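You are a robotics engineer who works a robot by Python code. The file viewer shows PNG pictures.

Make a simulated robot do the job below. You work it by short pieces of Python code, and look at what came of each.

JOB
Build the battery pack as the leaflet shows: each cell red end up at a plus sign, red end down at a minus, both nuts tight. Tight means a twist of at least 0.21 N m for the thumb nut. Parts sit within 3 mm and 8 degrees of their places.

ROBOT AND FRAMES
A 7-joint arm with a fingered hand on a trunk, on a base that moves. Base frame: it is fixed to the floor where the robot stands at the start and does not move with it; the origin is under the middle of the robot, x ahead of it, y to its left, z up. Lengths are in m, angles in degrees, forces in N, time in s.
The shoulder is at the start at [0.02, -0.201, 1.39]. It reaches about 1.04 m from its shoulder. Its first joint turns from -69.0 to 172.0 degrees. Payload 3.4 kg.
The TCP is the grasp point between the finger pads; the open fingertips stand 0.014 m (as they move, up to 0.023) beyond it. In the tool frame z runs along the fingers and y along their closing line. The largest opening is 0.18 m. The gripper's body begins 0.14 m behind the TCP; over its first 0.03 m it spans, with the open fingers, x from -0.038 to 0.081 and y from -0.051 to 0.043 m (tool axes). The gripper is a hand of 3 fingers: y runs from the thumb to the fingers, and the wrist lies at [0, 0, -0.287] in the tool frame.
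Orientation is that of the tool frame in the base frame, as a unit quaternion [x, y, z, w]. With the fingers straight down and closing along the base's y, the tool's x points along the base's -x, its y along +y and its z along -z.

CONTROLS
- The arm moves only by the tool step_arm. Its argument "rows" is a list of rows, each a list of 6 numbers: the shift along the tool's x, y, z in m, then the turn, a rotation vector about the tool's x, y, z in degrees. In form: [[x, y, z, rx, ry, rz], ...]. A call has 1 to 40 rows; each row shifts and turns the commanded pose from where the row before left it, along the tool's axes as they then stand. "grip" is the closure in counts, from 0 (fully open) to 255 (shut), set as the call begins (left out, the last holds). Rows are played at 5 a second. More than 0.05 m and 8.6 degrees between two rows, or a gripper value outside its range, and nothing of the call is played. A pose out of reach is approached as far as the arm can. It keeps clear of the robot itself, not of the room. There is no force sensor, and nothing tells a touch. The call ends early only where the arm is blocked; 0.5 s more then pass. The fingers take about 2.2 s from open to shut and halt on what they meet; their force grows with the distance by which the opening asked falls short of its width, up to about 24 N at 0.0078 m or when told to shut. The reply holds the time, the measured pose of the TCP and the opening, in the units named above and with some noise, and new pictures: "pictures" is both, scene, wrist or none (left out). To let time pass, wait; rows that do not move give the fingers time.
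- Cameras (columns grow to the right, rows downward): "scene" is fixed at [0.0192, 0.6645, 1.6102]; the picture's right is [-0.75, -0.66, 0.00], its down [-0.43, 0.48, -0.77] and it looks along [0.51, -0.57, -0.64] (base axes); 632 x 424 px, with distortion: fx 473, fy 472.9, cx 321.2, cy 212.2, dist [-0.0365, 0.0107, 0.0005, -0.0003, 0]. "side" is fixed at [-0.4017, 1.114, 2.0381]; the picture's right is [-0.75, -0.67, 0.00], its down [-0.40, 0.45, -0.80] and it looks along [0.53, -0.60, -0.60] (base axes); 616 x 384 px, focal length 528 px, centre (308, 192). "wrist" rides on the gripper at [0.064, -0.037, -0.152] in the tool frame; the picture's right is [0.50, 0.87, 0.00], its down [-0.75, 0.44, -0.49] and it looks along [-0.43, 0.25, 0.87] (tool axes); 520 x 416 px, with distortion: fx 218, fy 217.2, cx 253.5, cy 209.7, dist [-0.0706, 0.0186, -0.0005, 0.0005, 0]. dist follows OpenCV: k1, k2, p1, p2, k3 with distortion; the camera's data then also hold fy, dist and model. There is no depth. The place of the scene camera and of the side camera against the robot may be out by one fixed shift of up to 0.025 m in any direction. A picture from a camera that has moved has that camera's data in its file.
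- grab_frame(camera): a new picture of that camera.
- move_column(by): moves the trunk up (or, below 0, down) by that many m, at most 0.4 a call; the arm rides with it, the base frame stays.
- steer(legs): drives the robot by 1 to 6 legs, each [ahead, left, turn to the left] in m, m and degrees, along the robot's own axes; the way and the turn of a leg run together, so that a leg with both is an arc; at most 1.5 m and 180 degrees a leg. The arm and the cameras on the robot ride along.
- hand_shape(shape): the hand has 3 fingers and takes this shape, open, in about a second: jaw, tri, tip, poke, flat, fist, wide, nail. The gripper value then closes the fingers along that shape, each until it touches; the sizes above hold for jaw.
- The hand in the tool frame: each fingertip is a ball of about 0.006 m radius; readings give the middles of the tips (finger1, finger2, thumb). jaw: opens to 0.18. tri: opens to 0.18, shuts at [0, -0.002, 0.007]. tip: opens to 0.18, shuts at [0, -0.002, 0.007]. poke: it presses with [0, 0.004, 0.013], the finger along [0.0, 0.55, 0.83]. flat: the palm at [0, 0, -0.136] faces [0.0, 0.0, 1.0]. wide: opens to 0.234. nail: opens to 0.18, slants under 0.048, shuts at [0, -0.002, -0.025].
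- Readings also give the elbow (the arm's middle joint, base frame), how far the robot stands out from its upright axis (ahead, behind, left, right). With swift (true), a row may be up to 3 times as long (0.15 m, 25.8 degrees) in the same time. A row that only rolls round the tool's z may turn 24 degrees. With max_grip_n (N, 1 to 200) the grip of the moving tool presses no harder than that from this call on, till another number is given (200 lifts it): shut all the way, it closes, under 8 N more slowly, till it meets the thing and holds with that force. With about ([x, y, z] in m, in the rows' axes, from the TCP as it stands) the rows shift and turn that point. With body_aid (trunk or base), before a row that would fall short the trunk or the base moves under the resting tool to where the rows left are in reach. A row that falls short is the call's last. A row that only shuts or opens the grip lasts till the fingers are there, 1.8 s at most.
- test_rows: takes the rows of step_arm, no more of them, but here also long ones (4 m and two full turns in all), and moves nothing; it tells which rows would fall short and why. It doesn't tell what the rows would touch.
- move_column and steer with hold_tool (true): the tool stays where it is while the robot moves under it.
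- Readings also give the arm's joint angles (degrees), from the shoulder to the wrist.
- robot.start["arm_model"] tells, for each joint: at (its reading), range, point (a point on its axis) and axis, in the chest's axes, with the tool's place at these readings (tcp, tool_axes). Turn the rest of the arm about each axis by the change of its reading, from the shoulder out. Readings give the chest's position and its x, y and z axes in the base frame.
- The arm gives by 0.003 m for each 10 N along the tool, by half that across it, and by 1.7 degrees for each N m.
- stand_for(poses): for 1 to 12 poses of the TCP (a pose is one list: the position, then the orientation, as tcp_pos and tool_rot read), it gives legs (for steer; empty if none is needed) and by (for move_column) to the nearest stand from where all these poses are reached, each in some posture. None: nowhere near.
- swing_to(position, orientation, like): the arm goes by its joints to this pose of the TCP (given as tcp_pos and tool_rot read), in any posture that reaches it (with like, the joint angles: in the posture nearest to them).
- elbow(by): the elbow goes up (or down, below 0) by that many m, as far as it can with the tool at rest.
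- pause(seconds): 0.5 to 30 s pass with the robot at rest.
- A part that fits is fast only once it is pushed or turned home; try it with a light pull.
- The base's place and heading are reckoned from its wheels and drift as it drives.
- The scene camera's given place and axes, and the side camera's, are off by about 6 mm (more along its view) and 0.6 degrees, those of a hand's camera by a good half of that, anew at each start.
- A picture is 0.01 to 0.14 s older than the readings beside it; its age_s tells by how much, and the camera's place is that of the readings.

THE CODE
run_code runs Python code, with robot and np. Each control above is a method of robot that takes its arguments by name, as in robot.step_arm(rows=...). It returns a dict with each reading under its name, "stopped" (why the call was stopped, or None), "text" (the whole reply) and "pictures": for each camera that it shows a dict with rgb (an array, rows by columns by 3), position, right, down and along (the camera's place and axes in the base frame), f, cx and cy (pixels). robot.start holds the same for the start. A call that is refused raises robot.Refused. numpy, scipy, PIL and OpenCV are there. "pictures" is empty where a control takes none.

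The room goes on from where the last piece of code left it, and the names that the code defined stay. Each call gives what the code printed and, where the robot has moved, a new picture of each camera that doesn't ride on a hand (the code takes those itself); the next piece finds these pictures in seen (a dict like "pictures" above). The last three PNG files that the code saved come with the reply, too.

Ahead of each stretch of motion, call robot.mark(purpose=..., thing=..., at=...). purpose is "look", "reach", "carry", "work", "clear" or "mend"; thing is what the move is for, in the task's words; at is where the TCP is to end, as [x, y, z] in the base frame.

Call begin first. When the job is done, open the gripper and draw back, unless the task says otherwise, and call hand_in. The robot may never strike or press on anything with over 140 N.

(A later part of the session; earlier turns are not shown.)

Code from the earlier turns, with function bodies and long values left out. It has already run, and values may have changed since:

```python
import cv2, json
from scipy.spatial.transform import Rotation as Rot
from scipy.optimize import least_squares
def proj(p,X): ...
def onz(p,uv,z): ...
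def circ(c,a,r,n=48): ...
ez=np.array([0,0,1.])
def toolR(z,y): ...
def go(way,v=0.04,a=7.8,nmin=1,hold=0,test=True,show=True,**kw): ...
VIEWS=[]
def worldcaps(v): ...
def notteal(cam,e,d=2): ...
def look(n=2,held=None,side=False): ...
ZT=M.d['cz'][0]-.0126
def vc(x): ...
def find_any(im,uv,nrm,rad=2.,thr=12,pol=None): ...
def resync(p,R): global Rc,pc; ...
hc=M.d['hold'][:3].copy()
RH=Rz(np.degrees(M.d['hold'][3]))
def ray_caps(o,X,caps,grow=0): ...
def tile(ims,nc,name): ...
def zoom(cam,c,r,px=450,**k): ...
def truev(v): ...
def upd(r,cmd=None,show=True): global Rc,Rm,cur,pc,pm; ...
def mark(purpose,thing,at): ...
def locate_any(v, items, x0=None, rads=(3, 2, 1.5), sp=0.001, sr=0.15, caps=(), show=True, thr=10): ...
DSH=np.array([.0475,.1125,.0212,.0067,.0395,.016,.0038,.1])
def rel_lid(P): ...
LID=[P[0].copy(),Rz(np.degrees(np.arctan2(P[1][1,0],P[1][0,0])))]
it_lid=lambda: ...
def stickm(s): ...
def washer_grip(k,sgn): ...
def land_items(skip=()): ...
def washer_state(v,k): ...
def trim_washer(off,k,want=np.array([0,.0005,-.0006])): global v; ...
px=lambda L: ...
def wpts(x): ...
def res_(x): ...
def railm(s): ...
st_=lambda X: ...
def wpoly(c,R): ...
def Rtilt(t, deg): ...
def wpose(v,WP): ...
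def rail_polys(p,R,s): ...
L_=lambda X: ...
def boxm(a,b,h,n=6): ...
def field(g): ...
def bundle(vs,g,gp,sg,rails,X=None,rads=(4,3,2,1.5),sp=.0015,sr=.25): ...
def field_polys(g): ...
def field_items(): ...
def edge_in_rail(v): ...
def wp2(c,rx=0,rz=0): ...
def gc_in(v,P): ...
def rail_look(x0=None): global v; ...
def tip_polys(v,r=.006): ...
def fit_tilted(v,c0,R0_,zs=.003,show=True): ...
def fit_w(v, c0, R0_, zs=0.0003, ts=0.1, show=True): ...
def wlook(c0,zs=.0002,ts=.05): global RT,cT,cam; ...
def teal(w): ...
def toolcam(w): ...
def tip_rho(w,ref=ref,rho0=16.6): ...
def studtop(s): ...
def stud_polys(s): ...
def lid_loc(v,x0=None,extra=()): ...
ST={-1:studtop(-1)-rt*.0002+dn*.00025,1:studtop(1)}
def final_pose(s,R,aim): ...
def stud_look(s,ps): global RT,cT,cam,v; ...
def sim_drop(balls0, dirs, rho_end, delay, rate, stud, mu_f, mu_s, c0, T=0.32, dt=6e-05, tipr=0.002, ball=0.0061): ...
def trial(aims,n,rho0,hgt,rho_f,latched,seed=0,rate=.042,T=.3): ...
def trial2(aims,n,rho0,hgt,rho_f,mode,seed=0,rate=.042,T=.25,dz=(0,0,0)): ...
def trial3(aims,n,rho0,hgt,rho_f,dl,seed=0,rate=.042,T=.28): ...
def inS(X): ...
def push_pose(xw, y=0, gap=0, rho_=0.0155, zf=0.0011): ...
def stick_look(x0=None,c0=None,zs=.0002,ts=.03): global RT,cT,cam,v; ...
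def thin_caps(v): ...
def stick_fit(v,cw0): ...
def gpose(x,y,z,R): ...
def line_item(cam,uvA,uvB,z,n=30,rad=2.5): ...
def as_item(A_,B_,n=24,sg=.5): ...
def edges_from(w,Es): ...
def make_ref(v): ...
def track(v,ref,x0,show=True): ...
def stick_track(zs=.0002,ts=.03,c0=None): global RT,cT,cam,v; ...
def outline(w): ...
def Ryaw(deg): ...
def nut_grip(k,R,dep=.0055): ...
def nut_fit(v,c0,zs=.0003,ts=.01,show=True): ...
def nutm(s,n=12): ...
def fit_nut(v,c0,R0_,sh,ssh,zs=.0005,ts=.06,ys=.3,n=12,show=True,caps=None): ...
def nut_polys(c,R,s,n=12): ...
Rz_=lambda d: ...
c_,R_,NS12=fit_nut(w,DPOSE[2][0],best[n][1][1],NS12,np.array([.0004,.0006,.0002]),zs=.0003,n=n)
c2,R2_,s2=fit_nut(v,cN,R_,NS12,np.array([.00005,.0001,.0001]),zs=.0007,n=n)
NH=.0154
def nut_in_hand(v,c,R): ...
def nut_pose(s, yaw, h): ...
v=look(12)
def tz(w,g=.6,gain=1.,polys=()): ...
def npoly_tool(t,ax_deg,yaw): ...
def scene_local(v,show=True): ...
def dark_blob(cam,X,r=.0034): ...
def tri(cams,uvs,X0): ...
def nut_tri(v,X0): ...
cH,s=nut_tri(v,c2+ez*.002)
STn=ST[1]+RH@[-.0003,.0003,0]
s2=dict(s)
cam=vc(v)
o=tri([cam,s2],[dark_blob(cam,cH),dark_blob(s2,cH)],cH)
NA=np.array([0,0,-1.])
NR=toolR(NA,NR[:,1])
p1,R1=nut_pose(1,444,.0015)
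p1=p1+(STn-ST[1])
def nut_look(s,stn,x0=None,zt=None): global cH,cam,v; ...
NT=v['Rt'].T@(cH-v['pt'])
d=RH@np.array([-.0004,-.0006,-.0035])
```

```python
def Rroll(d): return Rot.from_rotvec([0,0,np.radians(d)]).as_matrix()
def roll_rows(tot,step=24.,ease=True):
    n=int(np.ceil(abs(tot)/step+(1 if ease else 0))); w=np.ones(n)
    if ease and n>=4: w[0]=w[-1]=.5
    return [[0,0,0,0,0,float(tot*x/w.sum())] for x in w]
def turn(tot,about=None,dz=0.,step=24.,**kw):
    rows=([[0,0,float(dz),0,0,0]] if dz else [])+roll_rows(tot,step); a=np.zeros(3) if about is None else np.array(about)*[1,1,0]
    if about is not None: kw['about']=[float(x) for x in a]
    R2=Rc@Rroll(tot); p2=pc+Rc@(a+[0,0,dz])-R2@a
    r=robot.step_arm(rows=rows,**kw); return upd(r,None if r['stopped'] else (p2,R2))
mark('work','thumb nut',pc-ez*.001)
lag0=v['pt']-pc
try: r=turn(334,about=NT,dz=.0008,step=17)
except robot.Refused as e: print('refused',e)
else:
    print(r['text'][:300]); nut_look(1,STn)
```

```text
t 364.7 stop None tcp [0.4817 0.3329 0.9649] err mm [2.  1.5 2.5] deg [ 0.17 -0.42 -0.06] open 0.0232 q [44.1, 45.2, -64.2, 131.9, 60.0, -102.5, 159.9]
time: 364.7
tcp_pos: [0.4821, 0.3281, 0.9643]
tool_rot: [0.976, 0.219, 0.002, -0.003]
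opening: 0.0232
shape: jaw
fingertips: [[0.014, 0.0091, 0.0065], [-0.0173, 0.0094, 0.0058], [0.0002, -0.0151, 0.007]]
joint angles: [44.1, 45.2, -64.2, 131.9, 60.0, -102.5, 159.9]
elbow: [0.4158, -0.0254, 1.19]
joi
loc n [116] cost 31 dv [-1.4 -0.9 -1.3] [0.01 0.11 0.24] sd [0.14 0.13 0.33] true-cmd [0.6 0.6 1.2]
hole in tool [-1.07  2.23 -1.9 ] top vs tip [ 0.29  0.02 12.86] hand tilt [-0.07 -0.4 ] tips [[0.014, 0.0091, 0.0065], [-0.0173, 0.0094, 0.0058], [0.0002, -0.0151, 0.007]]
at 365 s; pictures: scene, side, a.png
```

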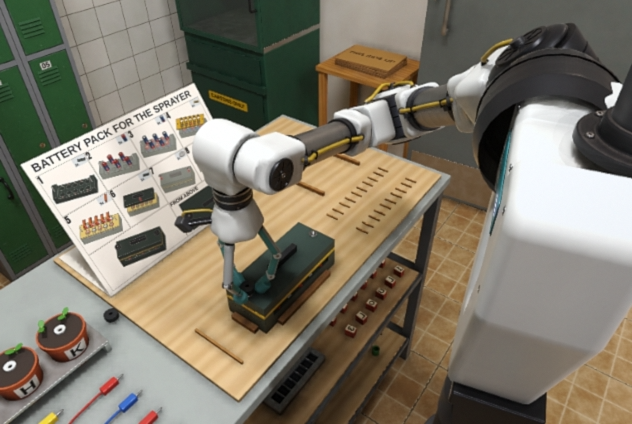

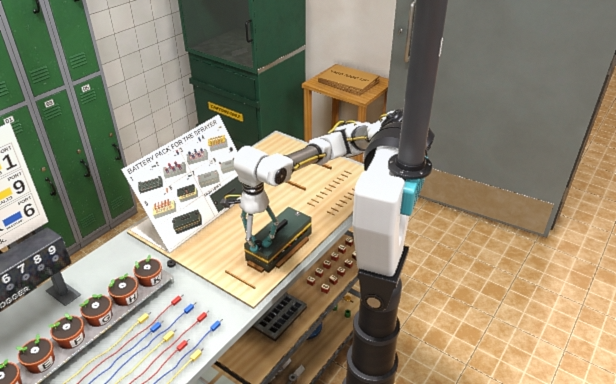

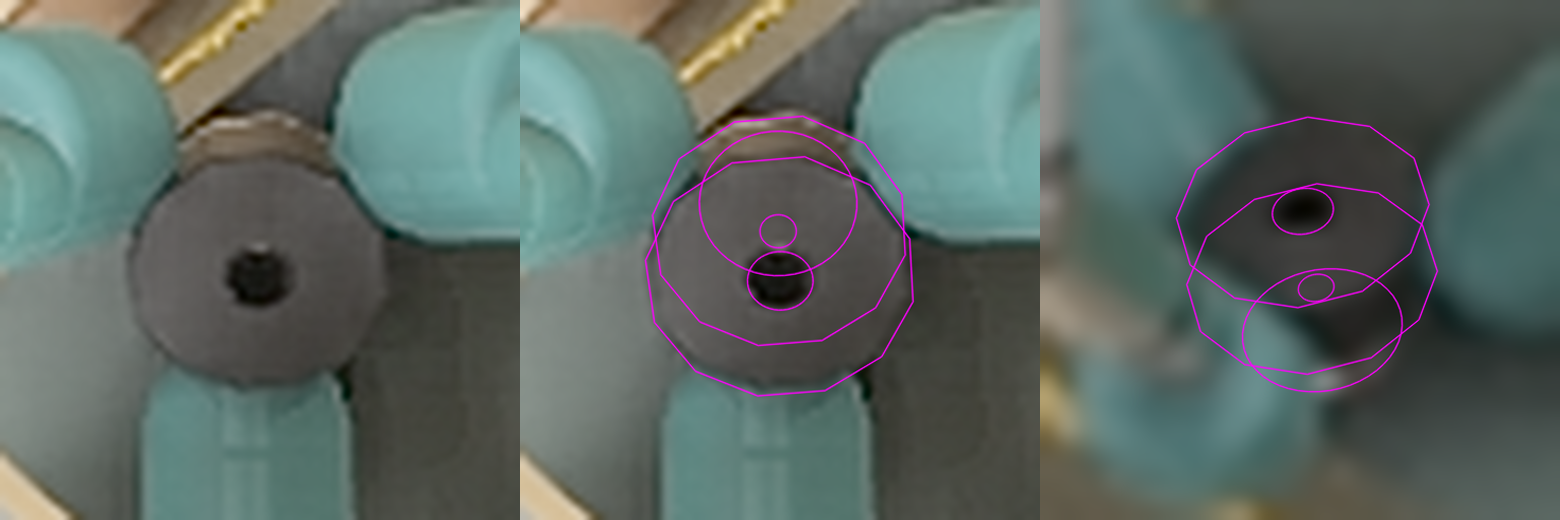

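```python
import inspect
print({k:v_ for k,v_ in cur.items() if k not in('pictures','text')})
print('pc',pc,'pm',pm,'ST',ST,'STn',STn,'NT',NT,'NA',NA,'NH',NH,'NS12',NS12)
nut_look(1,STn)
```

```text
{'stopped': None, 'time': 364.7, 'tcp_pos': [0.4821, 0.3281, 0.9643], 'tool_rot': [0.976, 0.219, 0.002, -0.003], 'opening': 0.0232, 'shape': 'jaw', 'fingertips': [[0.014, 0.0091, 0.0065], [-0.0173, 0.0094, 0.0058], [0.0002, -0.0151, 0.007]], 'joint angles': [44.1, 45.2, -64.2, 131.9, 60.0, -102.5, 159.9], 'elbow': [0.4158, -0.0254, 1.19], "joints allow a turn about the tool's z of": [20.0, -340.0], 'trunk travel left (down, up)': [-0.496, 0.047], 'robot x, y, heading': [0.0459, 0.3226, 19.4], 'stands out': [0.495, 0.288, 0.264, 0.538], 'chest position': [0.0504, 0.3184, 1.3879], 'chest axes': [[0.9433, 0.332, -0.0036], [-0.332, 0.9433, 0.0042], [0.0048, -0.0028, 1.0]]}
pc [0.4797 0.3314 0.9623] pm [0.4817 0.3329 0.9649] ST {-1: array([0.4986, 0.13  , 0.9526]), 1: array([0.4803, 0.3292, 0.9526])} STn [0.48   0.3295 0.9526] NT [-0.0005  0.0018 -0.0019] NA [ 0.  0. -1.] NH 0.0154 NS12 [0.014  0.0113 0.0034]
loc n [115] cost 31 dv [-1.4 -0.9 -1.3] [0.02 0.12 0.24] sd [0.14 0.13 0.33] true-cmd [0.6 0.6 1.2]
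hole in tool [-1.06  2.24 -1.9 ] top vs tip [ 0.31  0.01 12.87] hand tilt [-0.06 -0.4 ] tips [[0.014, 0.0091, 0.0065], [-0.0173, 0.0094, 0.0058], [0.0002, -0.0151, 0.007]]
at 365 s; pictures: a.png
```

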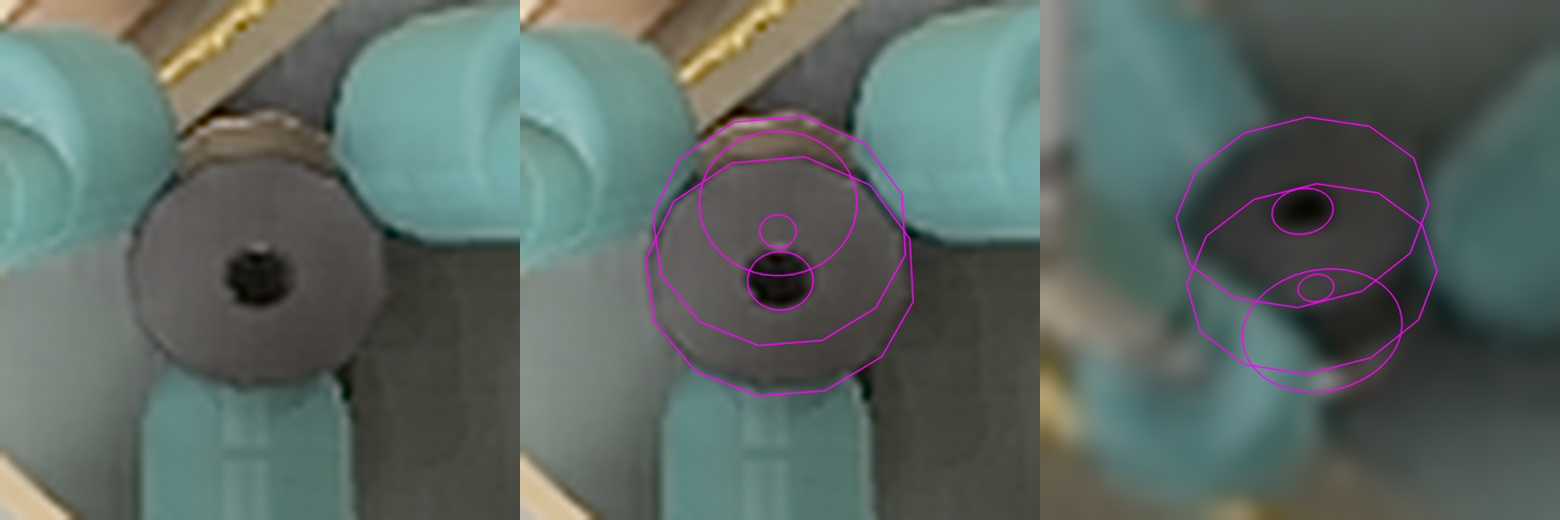

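```python
from PIL import Image
Image.fromarray(np.clip(v['w']['rgbf'],0,255).astype(np.uint8)).resize((1040,832),Image.LANCZOS).save('a.png')
Image.fromarray(np.clip(v['s']['rgbf'],0,255).astype(np.uint8)).resize((1264,848),Image.LANCZOS).save('b.png')
```

```text
at 365 s; pictures: a.png, b.png
```

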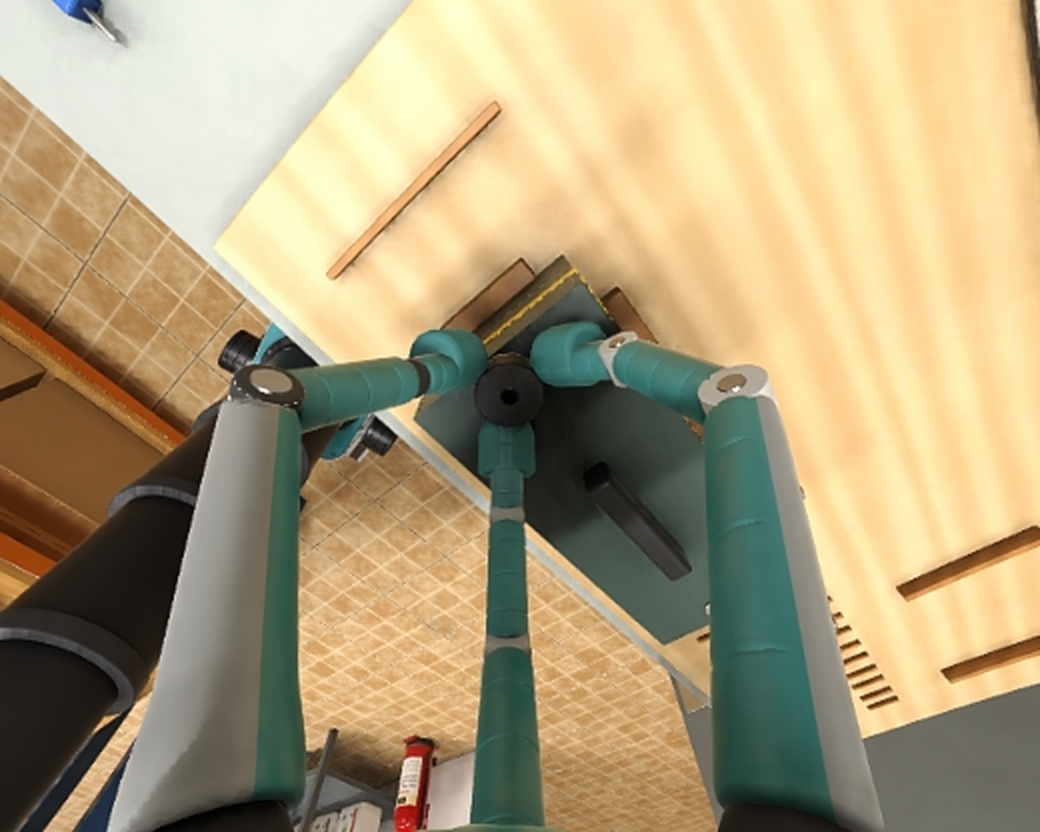

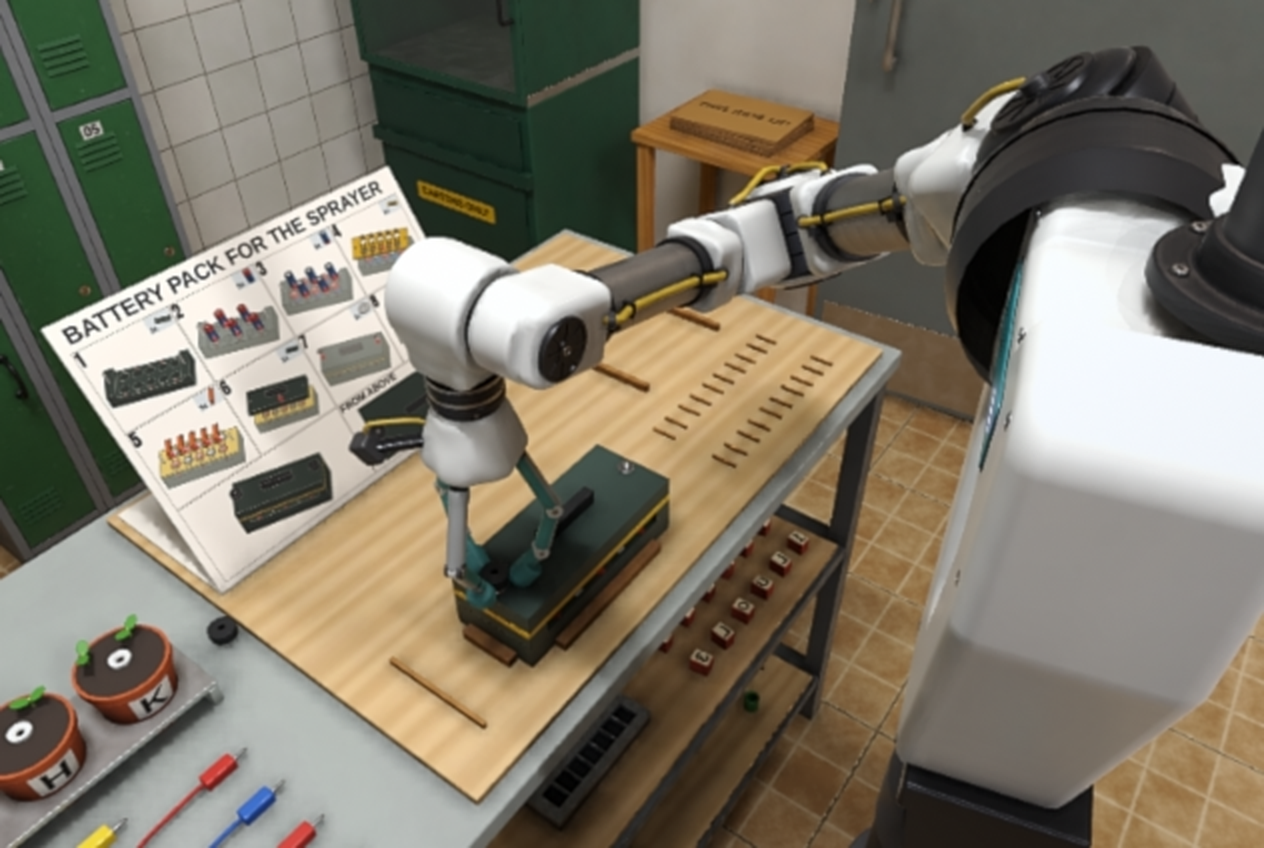

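```python
print(DSH, LID, hc, RH)
cam=vc(v)
for u in [(107,123),(205,2),(330,335),(350,375),(519,352),(511,3),(165,138),(248,52)]:
    print(u,np.round(RH.T@(onz(cam,np.array(u,float),ZT)-hc),3))
```

```text
[0.0475 0.1125 0.0212 0.0067 0.0395 0.016  0.0038 0.1   ] [array([0.49  , 0.2294, 0.9438]), array([[ 0.9951, -0.0993,  0.    ],
       [ 0.0993,  0.9951,  0.    ],
       [ 0.    ,  0.    ,  1.    ]])] [0.4892 0.2299 0.9021] [[ 0.9957 -0.0929  0.    ]
 [ 0.0929  0.9957  0.    ]
 [ 0.      0.      1.    ]]
(107, 123) [-0.092  0.237 -0.03 ]
(205, 2) [ 0.06   0.238 -0.03 ]
(330, 335) [-0.108 -0.261 -0.03 ]
(350, 375) [-0.158 -0.448 -0.03 ]
(519, 352) [ 0.177 -0.607 -0.03 ]
(511, 3) [ 0.262  0.067 -0.03 ]
(165, 138) [-0.057  0.185 -0.03 ]
(248, 52) [ 0.064  0.186 -0.03 ]
at 365 s; pictures: none, as the robot has not moved
```

```python
def make_ref2(v,cn):
    cam=vc(v); im=cam['rgbf'].astype(np.float32); g=cv2.GaussianBlur(im,(0,0),.8)
    gx=np.stack([cv2.Sobel(g[...,c],cv2.CV_32F,1,0,ksize=3)/8 for c in range(3)],-1); gy=np.stack([cv2.Sobel(g[...,c],cv2.CV_32F,0,1,ksize=3)/8 for c in range(3)],-1)
    mag=np.sqrt(gx**2+gy**2); k=mag.argmax(-1); yy,xx=np.mgrid[:416,:520]; GX=gx[yy,xx,k]; GY=gy[yy,xx,k]
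    ed=cv2.Canny(np.clip(g,0,255).astype(np.uint8),50,100)>0; ed[:8]=ed[-8:]=0; ed[:,:8]=ed[:,-8:]=0
    uv=np.c_[xx[ed],yy[ed]].astype(float); n=np.c_[GX[ed],GY[ed]]; n/=np.linalg.norm(n,axis=1,keepdims=True)+1e-9
    e,ok,_=find_any(im,uv,n,1.5,12); uv,n=e[ok],n[ok]
    X=onz(cam,uv,ZT); o=cam['position']; D=X-o; oh=RH.T@(o-hc); Dh=D@RH; L=(X-hc)@RH
    keep=(L[:,0]>-.094)&(L[:,0]<.265)&(L[:,1]>-.35)&(L[:,1]<.241)&(D@np.array(cam['along'])>0)
    lo=np.array([-.0485,-.1135,-.03]); hi=np.array([.0485,.1135,.0418])
    t1=(lo-oh)/Dh; t2=(hi-oh)/Dh; tn=np.minimum(t1,t2).max(1); tf=np.maximum(t1,t2).min(1); hit=(tn<tf+.004)&(tn>0); X[hit]=o+D[hit]*tn[hit,None]; keep|=hit
    keep&=~ray_caps(o,X,worldcaps(truev(v))+[(cn,cn-ez*.015,.018)],.003)&notteal(cam,uv,3)
    return X[keep],n[keep],uv[keep]
def nut_rel(v,c0):
    c,R,s=fit_nut(v,c0,v['Rt']@NR,NS12,np.array([1e-5,1e-4,1e-4]),zs=.002,ts=.01,caps=thin_caps(v)); return c,R
REF=make_ref2(v,cH); Rg1=v['Rt'].copy(); print(len(REF[0]))
v0=v; c_0,R_0=nut_rel(v,cH); print('top vs tip',np.round(RH.T@(c_0-STn)*1e3,2))
mark('work','thumb nut',pc+ez*.003)
r=go([(pc+ez*.003,Rc)],hold=1)
v=look(6); track(v,REF,v0['dv']); print('hand moved',np.round(RH.T@(v['pt']-v0['pt'])*1e3,2),'true-cmd',np.round((v['pt']-pc)*1e3,2))
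c_1,R_1=nut_rel(v,c_0+v['pt']-v0['pt']); print('top vs tip',np.round(RH.T@(c_1-STn)*1e3,2))
cam=vc(v); cam0=vc(v0)
tile([zoom(cam0,c_0-ez*.005,.028,520,gamma=.55),zoom(cam,c_0-ez*.005,.028,520,gamma=.55),zoom(cam,c_0-ez*.005,.028,520,gamma=.55,polys=nut_polys(c_1,R_1,NS12))],3,'a.png')
```

```text
1808
n 38 cost 13 in tool [-0.9   1.77 -1.92] axis in tool deg [-0.1 -0.1] world tilt [-0.2 -0.3] yaw 18.5 shape [14.03 11.27  3.39] sd [0.35 0.47 1.23] [0.5 0.6 2.2]
top vs tip [ 0.3   0.5  12.89]
t 365.1 stop None tcp [0.4798 0.3324 0.964 ] err mm [ 0.1  1.  -1.4] deg [ 0.28 -0.39  0.19] open 0.0231 q [44.2, 45.2, -64.2, 132.1, 60.1, -102.7, 159.9]
track n 1790 cost 298 sd [0.02 0.01 0.03] tilt [-0.02 -0.03 -0.03]
hand moved [-0.35  0.03  0.55] true-cmd [ 0.25  0.57 -1.22]
n 36 cost 12 in tool [-0.36  1.95 -1.69] axis in tool deg [ 0.1 -0.1] world tilt [ 0.  -0.3] yaw 18.2 shape [14.03 11.26  3.41] sd [0.33 0.46 1.21] [0.5 0.5 2.4]
top vs tip [ 0.52  0.55 13.22]
at 365 s; pictures: scene, side, a.png
```

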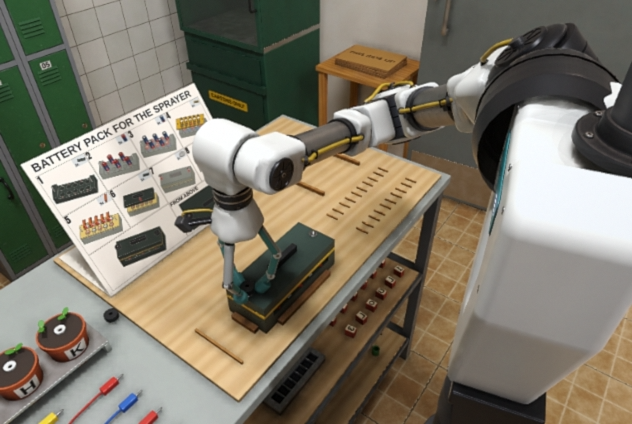

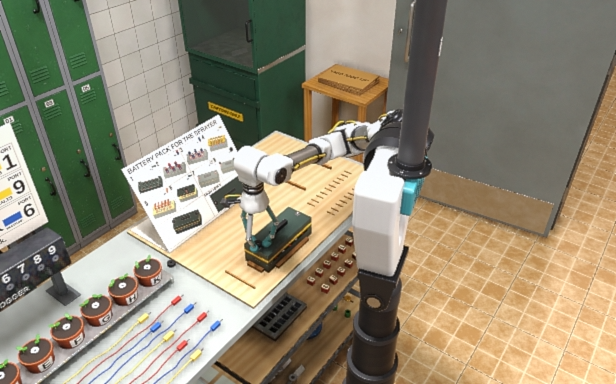

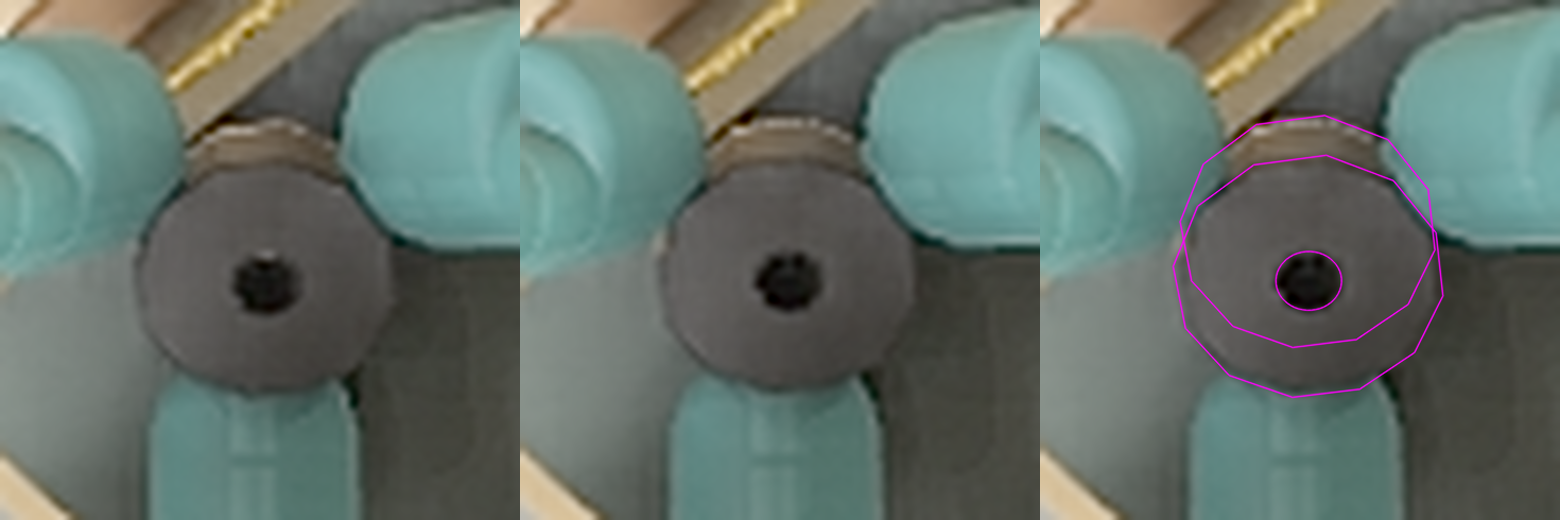

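```python
NAX={1:STn+RH@np.array([.0003,.0002,0])}
GT=np.array([0,-.0002,.0022])   # wanted place of the nut's top centre in the tool frame
def wind(tot,shift=None,grip=202,test=True):
    # open, shift (world vector), roll back
    sh=np.zeros(3) if shift is None else np.array(shift)
    rows=[[0]*6]+([list(map(float,Rc.T@sh))+[0,0,0]] if shift is not None else [])+roll_rows(tot)
    if test:
        t=robot.test_rows(rows=rows)
        if 'would fall short' in t and not str(t['would fall short']).startswith('no'): raise Exception(t['text'])
    p2=pc+sh; R2=Rc@Rroll(tot); r=robot.step_arm(rows=rows,grip=grip); return upd(r,None if r['stopped'] else (p2,R2))
ctop=NAX[1]+ez*.0129
tgt=ctop-Rc@GT; off=np.array([.00025,.0005,0]); print('shift',np.round((tgt-off-pc)*1e3,2),'tilt cmd',np.round(np.degrees(RH.T@-Rc[:,2])[:2],2))
mark('work','thumb nut',tgt)
r=wind(-330,tgt-off-pc); print(r["joints allow a turn about the tool's z of"])
v=look(6); locate_any(v,[it_lid()],thr=8,sp=.0015,sr=.2,rads=(4,3,2,1.5,1.3),caps=[(ctop-ez*.004,ctop-ez*.008,.0155)]); cam=vc(v)
cH=onz(cam,dark_blob(cam,ctop),ctop[2]); print('hole in tool',np.round(v['Rt'].T@(cH-v['pt'])*1e3,2),'vs tip',np.round(RH.T@(cH-STn)*1e3,2))
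c_,R_,_=fit_nut(v,cH,v['Rt']@NR,NS12,np.array([1e-5,1e-4,1e-4]),zs=.002,ts=.01,ys=1,caps=thin_caps(v)); print('top vs tip',np.round(RH.T@(c_-STn)*1e3,2))
s_=scene_local(v); P_=nut_polys(c_,R_,NS12)
tile([zoom(cam,cH-ez*.005,.035,520,gamma=.55),zoom(cam,cH-ez*.005,.035,520,gamma=.55,polys=P_),zoom(s_,cH-ez*.01,.035,520,gamma=.6,polys=P_)],3,'a.png')
```

```text
shift [ 0.42 -2.41  2.34] tilt cmd [ 0.25 -0.24]
t 370.0 stop None tcp [0.481  0.3297 0.9703] err mm [0.9 0.7 2.6] deg [ 0.36 -0.29 -0.17] open 0.0373 q [74.7, 50.8, -97.6, 133.1, 69.1, -82.4, -161.6]
[350.0, -10.0]
loc n [177] cost 64 dv [-1.  -0.4 -2.2] [-0.18  0.18  0.08] sd [0.12 0.11 0.32] true-cmd [-0.1  0.3  0.5]
hole in tool [0.72 0.29 2.65] vs tip [ 0.64 -0.59 12.9 ]
n 62 cost 28 in tool [0.07 0.19 3.74] axis in tool deg [-0.5 -0.1] world tilt [-0.4 -0.3] yaw 20.2 shape [14.03 11.25  3.45] sd [0.51 0.22 1.18] [0.5 0.5 1.6]
top vs tip [ 0.01 -0.37 11.81]
scene shift [ 0.52 -0.37 -3.62] n 157 cost 56
at 370 s; pictures: scene, side, a.png
```

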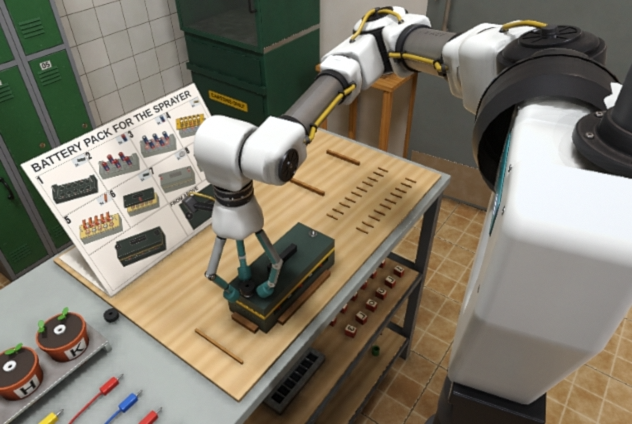

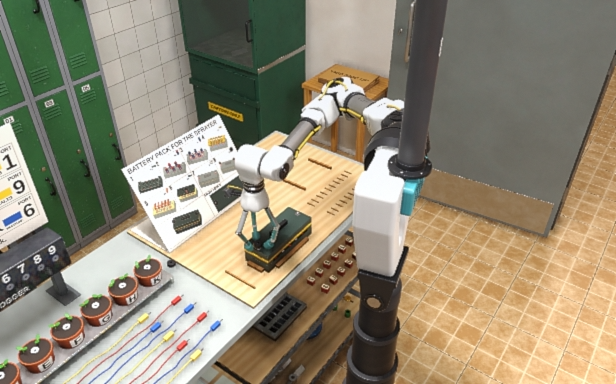

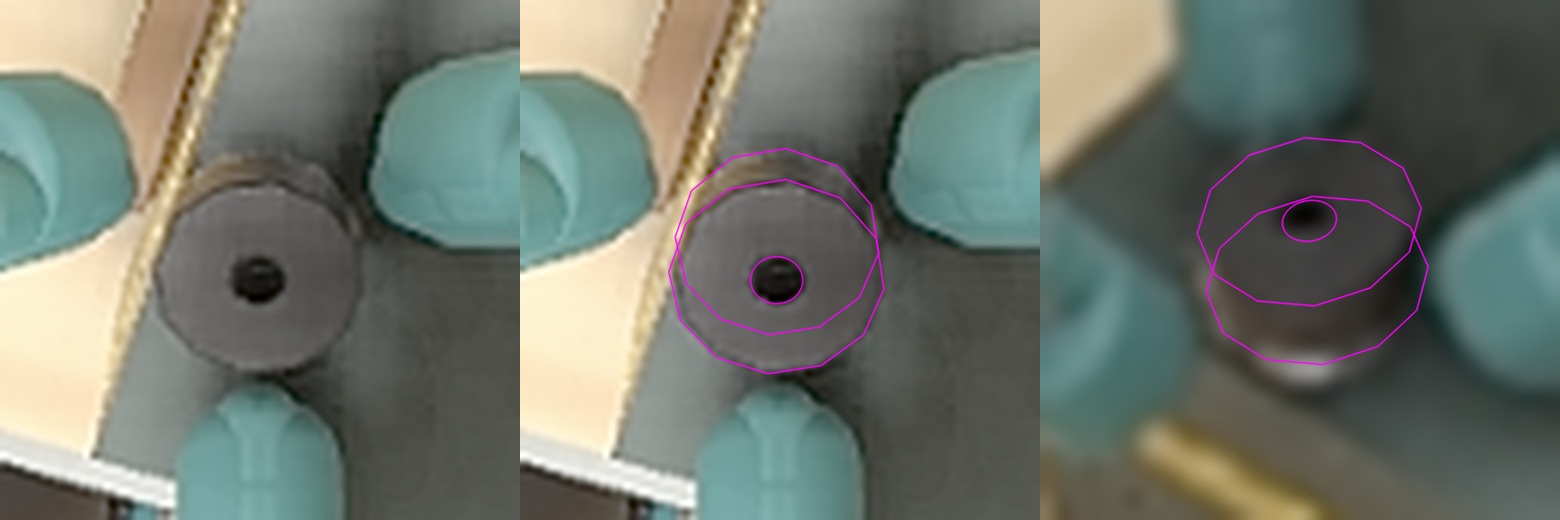

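```python
VB=[v]; REFB=make_ref2(v,cH); RB=v['Rt'].copy(); cB0=cH.copy()
def nut_h(v,c0,name=''):
    # height of the hole along the stud's axis, taking its axis as fixed at c0
    cam=vc(v); u=dark_blob(cam,c0)
    o=least_squares(lambda z:proj(cam,c0+ez*z[0])-u,[0.],x_scale=1e-3); c=c0+ez*o.x[0]
    u=dark_blob(cam,c); o=least_squares(lambda z:proj(cam,c0+ez*z[0])-u,[o.x[0]],x_scale=1e-3); c=c0+ez*o.x[0]
    print(name,'dz %.2f'%(o.x[0]*1e3),'miss px',np.round(o.fun,2),'in tool',np.round(v['Rt'].T@(c-v['pt'])*1e3,2)); return c
def stroke(tot,about=None,grip=240,F=8):
    rows=[[0]*6]+roll_rows(tot); a=np.zeros(3) if about is None else np.array(about)*[1,1,0]; kw={}
    if about is not None: kw['about']=[float(x) for x in a]
    t=robot.test_rows(rows=rows)
    if 'would fall short' in t and not str(t['would fall short']).startswith('no'): raise Exception(t['text'])
    R2=Rc@Rroll(tot); p2=pc+Rc@a-R2@a
    r=robot.step_arm(rows=rows,grip=grip,max_grip_n=F,**kw); return upd(r,None if r['stopped'] else (p2,R2))
mark('work','thumb nut',pc)
r=stroke(330); print(r['fingertips'],r["joints allow a turn about the tool's z of"])
v=look(6); Rg1=v0['Rt']; track(v,REF,v0['dv']); print('true-cmd',np.round((v['pt']-pc)*1e3,2),np.round(np.degrees(Rot.from_matrix(v['Rt']@Rc.T).as_rotvec()),2))
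cF0=nut_h(v0,c_0,'before'); c_=nut_h(v,cF0,'now'); cam=vc(v)
s_=scene_local(v); P_=nut_polys(c_,v['Rt']@NR,NS12)
tile([zoom(cam,c_-ez*.005,.035,520,gamma=.55),zoom(cam,c_-ez*.005,.035,520,gamma=.55,polys=P_),zoom(s_,c_-ez*.01,.035,520,gamma=.6,polys=P_)],3,'a.png')
```

```text
t 374.8 stop None tcp [0.4797 0.3299 0.9681] err mm [-0.4  0.9  0.4] deg [ 0.39 -0.37  0.19] open 0.0253 q [44.4, 45.8, -64.1, 132.4, 60.6, -102.5, 159.9]
[[0.0143, 0.0081, 0.0065], [-0.0149, 0.009, 0.0075], [0.0004, -0.0183, 0.0078]] [20.0, -340.0]
track n 1744 cost 363 sd [0.03 0.01 0.03] tilt [-0.05  0.12 -0.06]
true-cmd [-0.44  0.37 -0.23] [ 0.13 -0.17  0.12]
before dz 0.76 miss px [-0.43 -0.  ] in tool [-0.9   1.77 -2.68]
now dz -1.38 miss px [-0.5  -0.01] in tool [ 0.77 -0.3   2.59]
scene shift [ 0.59 -0.23 -2.29] n 142 cost 58
at 375 s; pictures: scene, side, a.png
```

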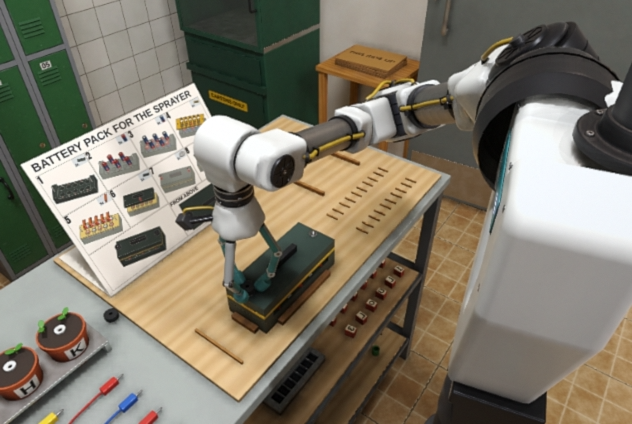

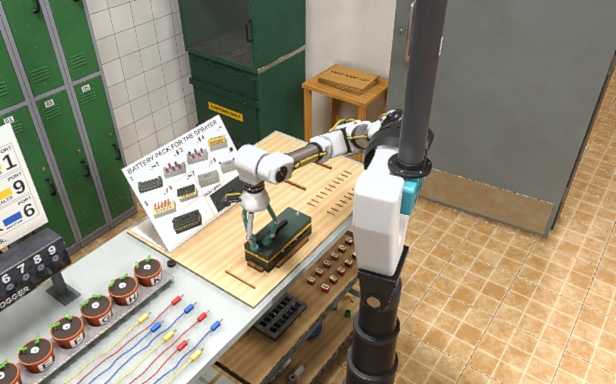

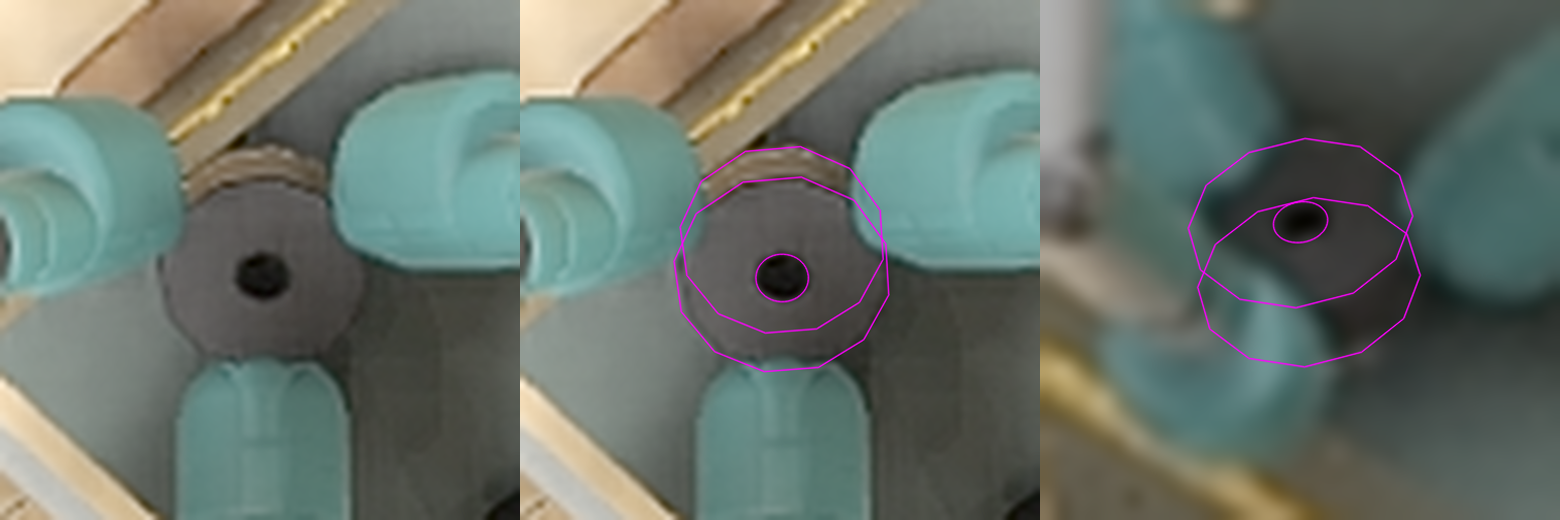

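```python
VF=[v0,v]
r=wind(-330,-ez*.0012)
v=look(6); Rg1=RB; track(v,REFB,VB[0]['dv']); VB.append(v); print('true-cmd',np.round((v['pt']-pc)*1e3,2),np.round(np.degrees(Rot.from_matrix(v['Rt']@Rc.T).as_rotvec()),2))
c_=nut_h(v,cB0,'back'); cam=vc(v); P_=nut_polys(c_,v['Rt']@NR,NS12); s_=scene_local(v)
t1=[zoom(cam,c_-ez*.005,.035,520,gamma=.55),zoom(s_,c_-ez*.01,.035,520,gamma=.6)]
c2_,R_,_=fit_nut(v,c_,v['Rt']@NR,NS12,np.array([1e-5,1e-4,1e-4]),zs=.0003,ts=.01,ys=1,caps=thin_caps(v))
tile(t1+[zoom(scene_local(VB[0]),c_-ez*.01,.035,520,gamma=.6)],3,'a.png')
```

```text
t 380.4 stop None tcp [0.4799 0.3304 0.9686] err mm [-0.2  1.4  2.1] deg [ 0.47 -0.41 -0.06] open 0.038 q [74.7, 50.8, -98.0, 133.1, 68.7, -82.2, -161.5]
track n 2314 cost 685 sd [0.02 0.02 0.02] tilt [-0.01 -0.09  0.14]
true-cmd [-0.33 -0.03  1.48] [ 0.17 -0.21  0.05]
back dz -1.01 miss px [0.19 0.  ] in tool [ 0.9  -0.01  3.49]
scene shift [ 0.49 -0.39 -3.82] n 151 cost 55
n 61 cost 27 in tool [ 0.49 -0.34  3.56] axis in tool deg [-0.7  0.1] world tilt [-0.7 -0.4] yaw 21.1 shape [14.02 11.26  3.44] sd [0.14 0.08 0.29] [0.5 0.5 1.4]
scene shift [ 0.52 -0.37 -3.62] n 157 cost 56
at 380 s; pictures: scene, side, a.png
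```

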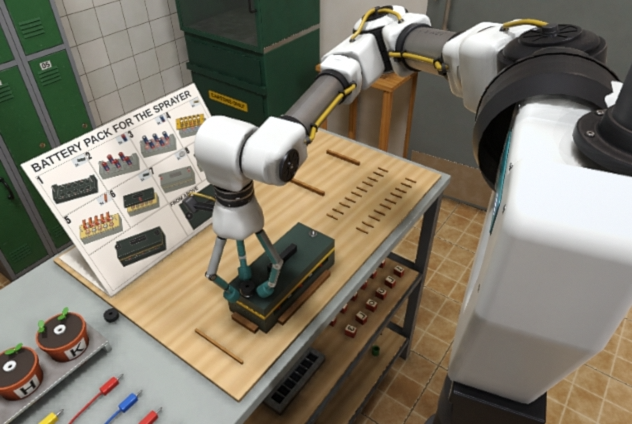

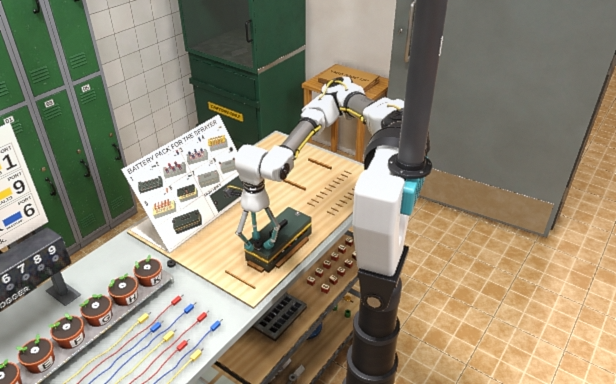

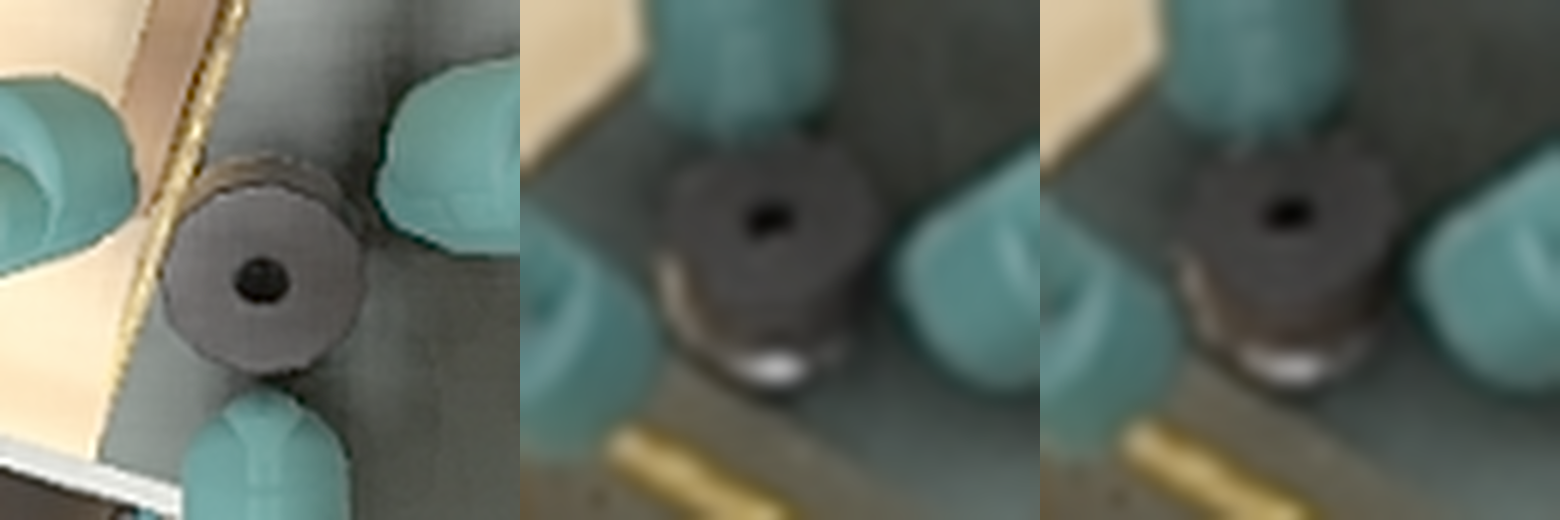

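```python
def fwd_look():
    global v,Rg1,c_
    v=look(6); Rg1=v0['Rt']; track(v,REF,v0['dv']); VF.append(v); print('true-cmd',np.round((v['pt']-pc)*1e3,2),np.round(np.degrees(Rot.from_matrix(v['Rt']@Rc.T).as_rotvec()),2),'tips',v['tips'].tolist())
    c_=nut_h(v,cF0,'fwd'); return zoom(vc(v),c_-ez*.005,.035,520,gamma=.55)
def back_look():
    global v,Rg1,c_,R_
    v=look(6); Rg1=RB; track(v,REFB,VB[0]['dv']); VB.append(v); print('true-cmd',np.round((v['pt']-pc)*1e3,2),np.round(np.degrees(Rot.from_matrix(v['Rt']@Rc.T).as_rotvec()),2))
    c_=nut_h(v,cB0,'back'); c2_,R_,_=fit_nut(v,c_,R_,NS12,np.array([1e-5,1e-4,1e-4]),zs=.0003,ts=.01,ys=1,caps=thin_caps(v))
    return [zoom(vc(v),c_-ez*.005,.035,520,gamma=.55),zoom(scene_local(v,False),c_-ez*.01,.035,520,gamma=.6)]
r=stroke(335); i1=fwd_look(); tile([i1],1,'a.png')
```

```text
t 385.2 stop None tcp [0.4818 0.3296 0.9681] err mm [1.7 0.6 1.6] deg [ 0.18 -0.55  0.04] open 0.0256 q [43.9, 45.6, -63.6, 132.4, 60.2, -102.9, 164.7]
track n 1688 cost 541 sd [0.03 0.02 0.03] tilt [-0.1  -0.02 -5.03]
true-cmd [ 0.63 -0.41  0.41] [ 0.08 -0.34  0.14] tips [[0.0135, 0.0074, 0.0069], [-0.0149, 0.0084, 0.007], [-0.0002, -0.0188, 0.0057]]
fwd dz -2.46 miss px [-0.74 -0.02] in tool [ 0.01 -1.47  3.13]
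at 385 s; pictures: scene, side, a.png
```

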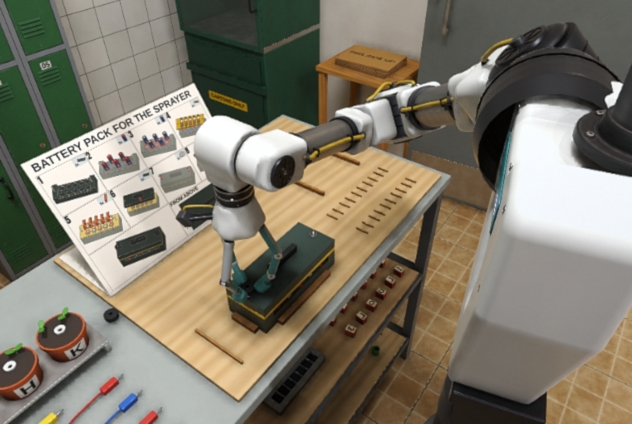

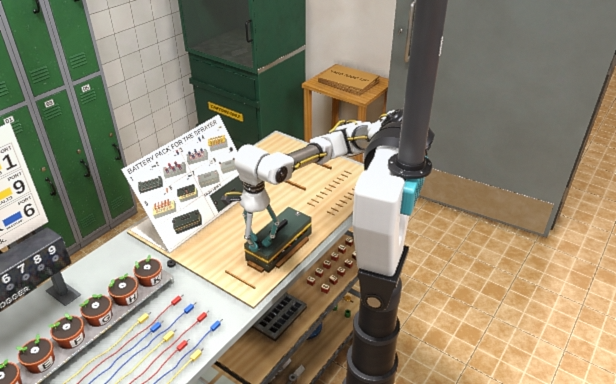

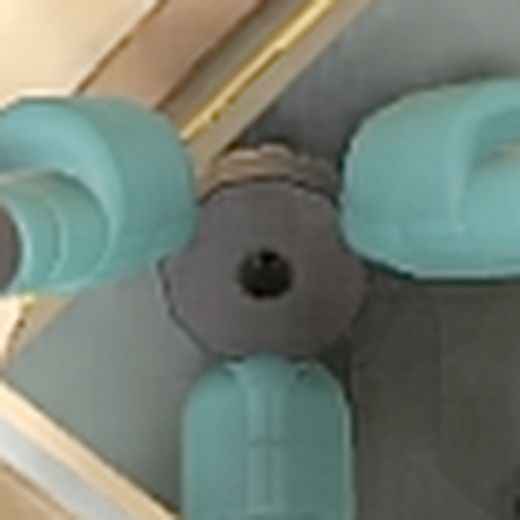

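```python
r=wind(-335,-ez*.0018); tile(back_look(),2,'a.png')
```

```text
t 390.9 stop None tcp [0.4819 0.3292 0.9662] err mm [1.8 0.2 1.5] deg [ 0.23 -0.52  0.17] open 0.0369 q [73.7, 50.8, -97.6, 132.7, 68.0, -82.3, -161.9]
track n 2296 cost 860 sd [0.02 0.02 0.02] tilt [-0.07 -0.17  0.32]
true-cmd [ 0.16 -0.37  0.43] [ 0.11 -0.28  0.23]
back dz -1.80 miss px [0.23 0.  ] in tool [ 0.38 -0.33  1.43]
n 57 cost 30 in tool [ 0.02 -0.52  1.55] axis in tool deg [-1.  -0.4] world tilt [-0.9  0.2] yaw 17.8 shape [14.02 11.22  3.43] sd [0.14 0.08 0.29] [0.5 0.5 1.6]
at 391 s; pictures: scene, side, a.png
```

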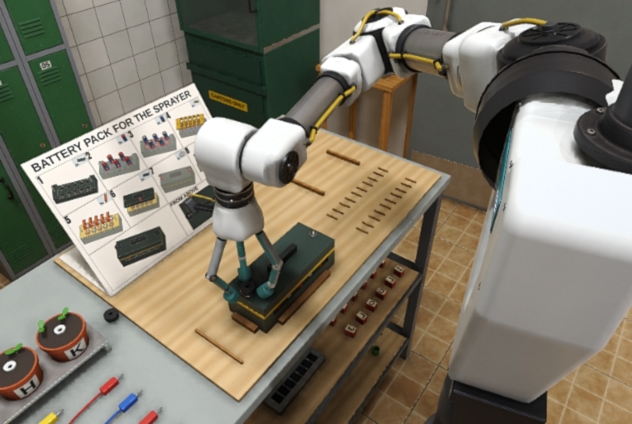

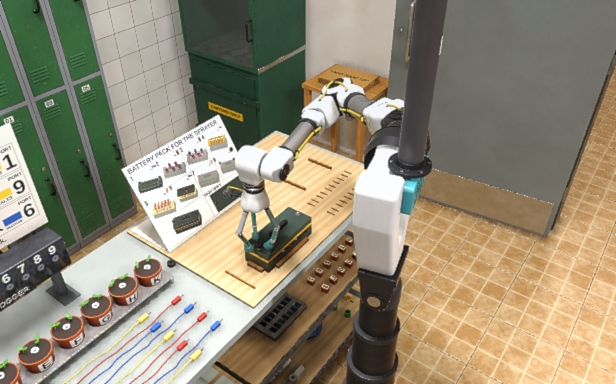

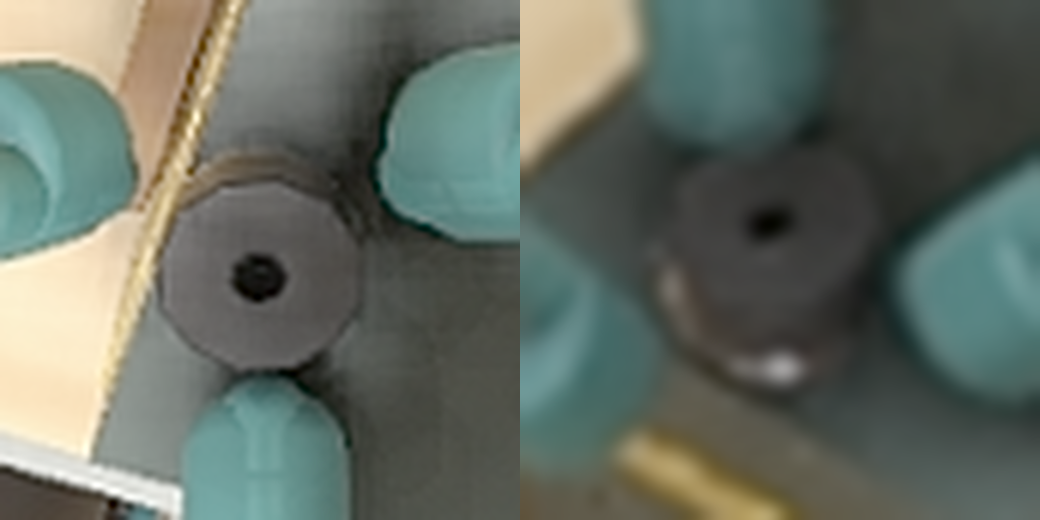

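```python
r=stroke(335); i1=fwd_look(); tile([i1],1,'a.png')
```

```text
t 395.6 stop None tcp [0.4818 0.3304 0.9652] err mm [1.7 1.4 0.5] deg [ 0.18 -0.55  0.15] open 0.0251 q [43.3, 45.3, -63.3, 132.2, 59.7, -103.1, 164.4]
track n 1703 cost 503 sd [0.03 0.02 0.03] tilt [-0.11  0.05 -4.89]
true-cmd [ 0.58  0.66 -0.18] [ 0.07 -0.27  0.28] tips [[0.0147, 0.0086, 0.0071], [-0.0156, 0.0076, 0.0071], [0.0004, -0.0186, 0.0072]]
fwd dz -2.76 miss px [-0.58 -0.01] in tool [-0.31 -0.46  1.03]
at 396 s; pictures: scene, side, a.png
```

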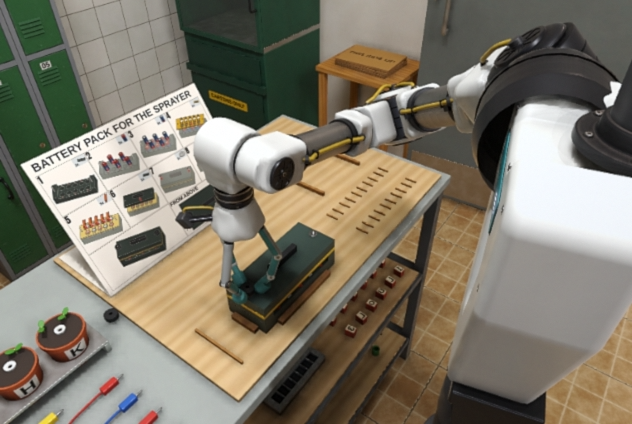

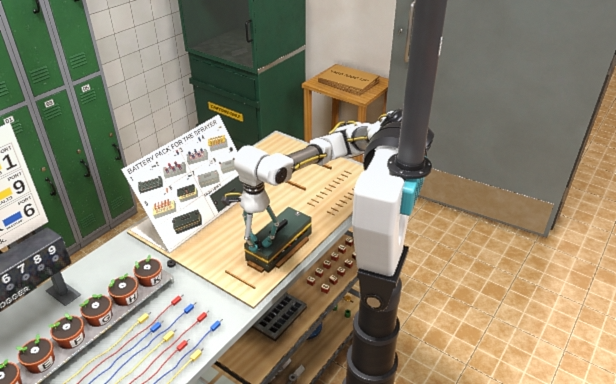

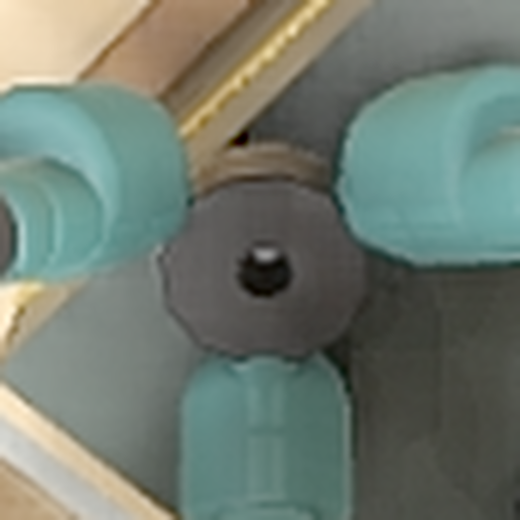

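```python
def release_measure(grip=202):
    global v,Rg1
    va=look(8); Rg1=va['R']; 
    locate_any(va,[it_lid()],x0=v.get('dv'),thr=8,sp=.0015,sr=.2,caps=[(c_-ez*.004,c_-ez*.008,.0155)],show=False)
    ref=make_ref2(va,c_); Rg1=va['Rt']
    r=robot.step_arm(rows=[[0]*6],grip=grip); upd(r,(pc,Rc))
    v=look(8); x0=np.r_[va['pt']-v['p'],Rot.from_matrix(va['Rt']@v['R'].T).as_rotvec()]; track(v,ref,x0)
    d=np.degrees(Rot.from_matrix(v['Rt']@va['Rt'].T).as_rotvec()); print('spring-back deg',np.round(d,3),'-> twist %.2f N m'%(-d[2]/1.7),'moved mm',np.round((v['pt']-va['pt'])*1e3,2))
    return va
va=release_measure()
tile([zoom(vc(va),c_-ez*.005,.035,520,gamma=.55),zoom(vc(v),c_-ez*.005,.035,520,gamma=.55)],2,'a.png')
```

```text
t 398.0 stop None tcp [0.4807 0.3298 0.9672] err mm [0.6 0.8 2.5] deg [ 0.16 -0.43  0.27] open 0.0382 q [43.4, 45.3, -63.1, 132.2, 59.9, -103.2, 164.3]
track n 1806 cost 321 sd [0.03 0.01 0.03] tilt [-0.01  0.05 -0.03]
spring-back deg [-0.01   0.046 -0.028] -> twist 0.02 N m moved mm [ 0.01 -0.04  1.69]
at 398 s; pictures: scene, side, a.png
```

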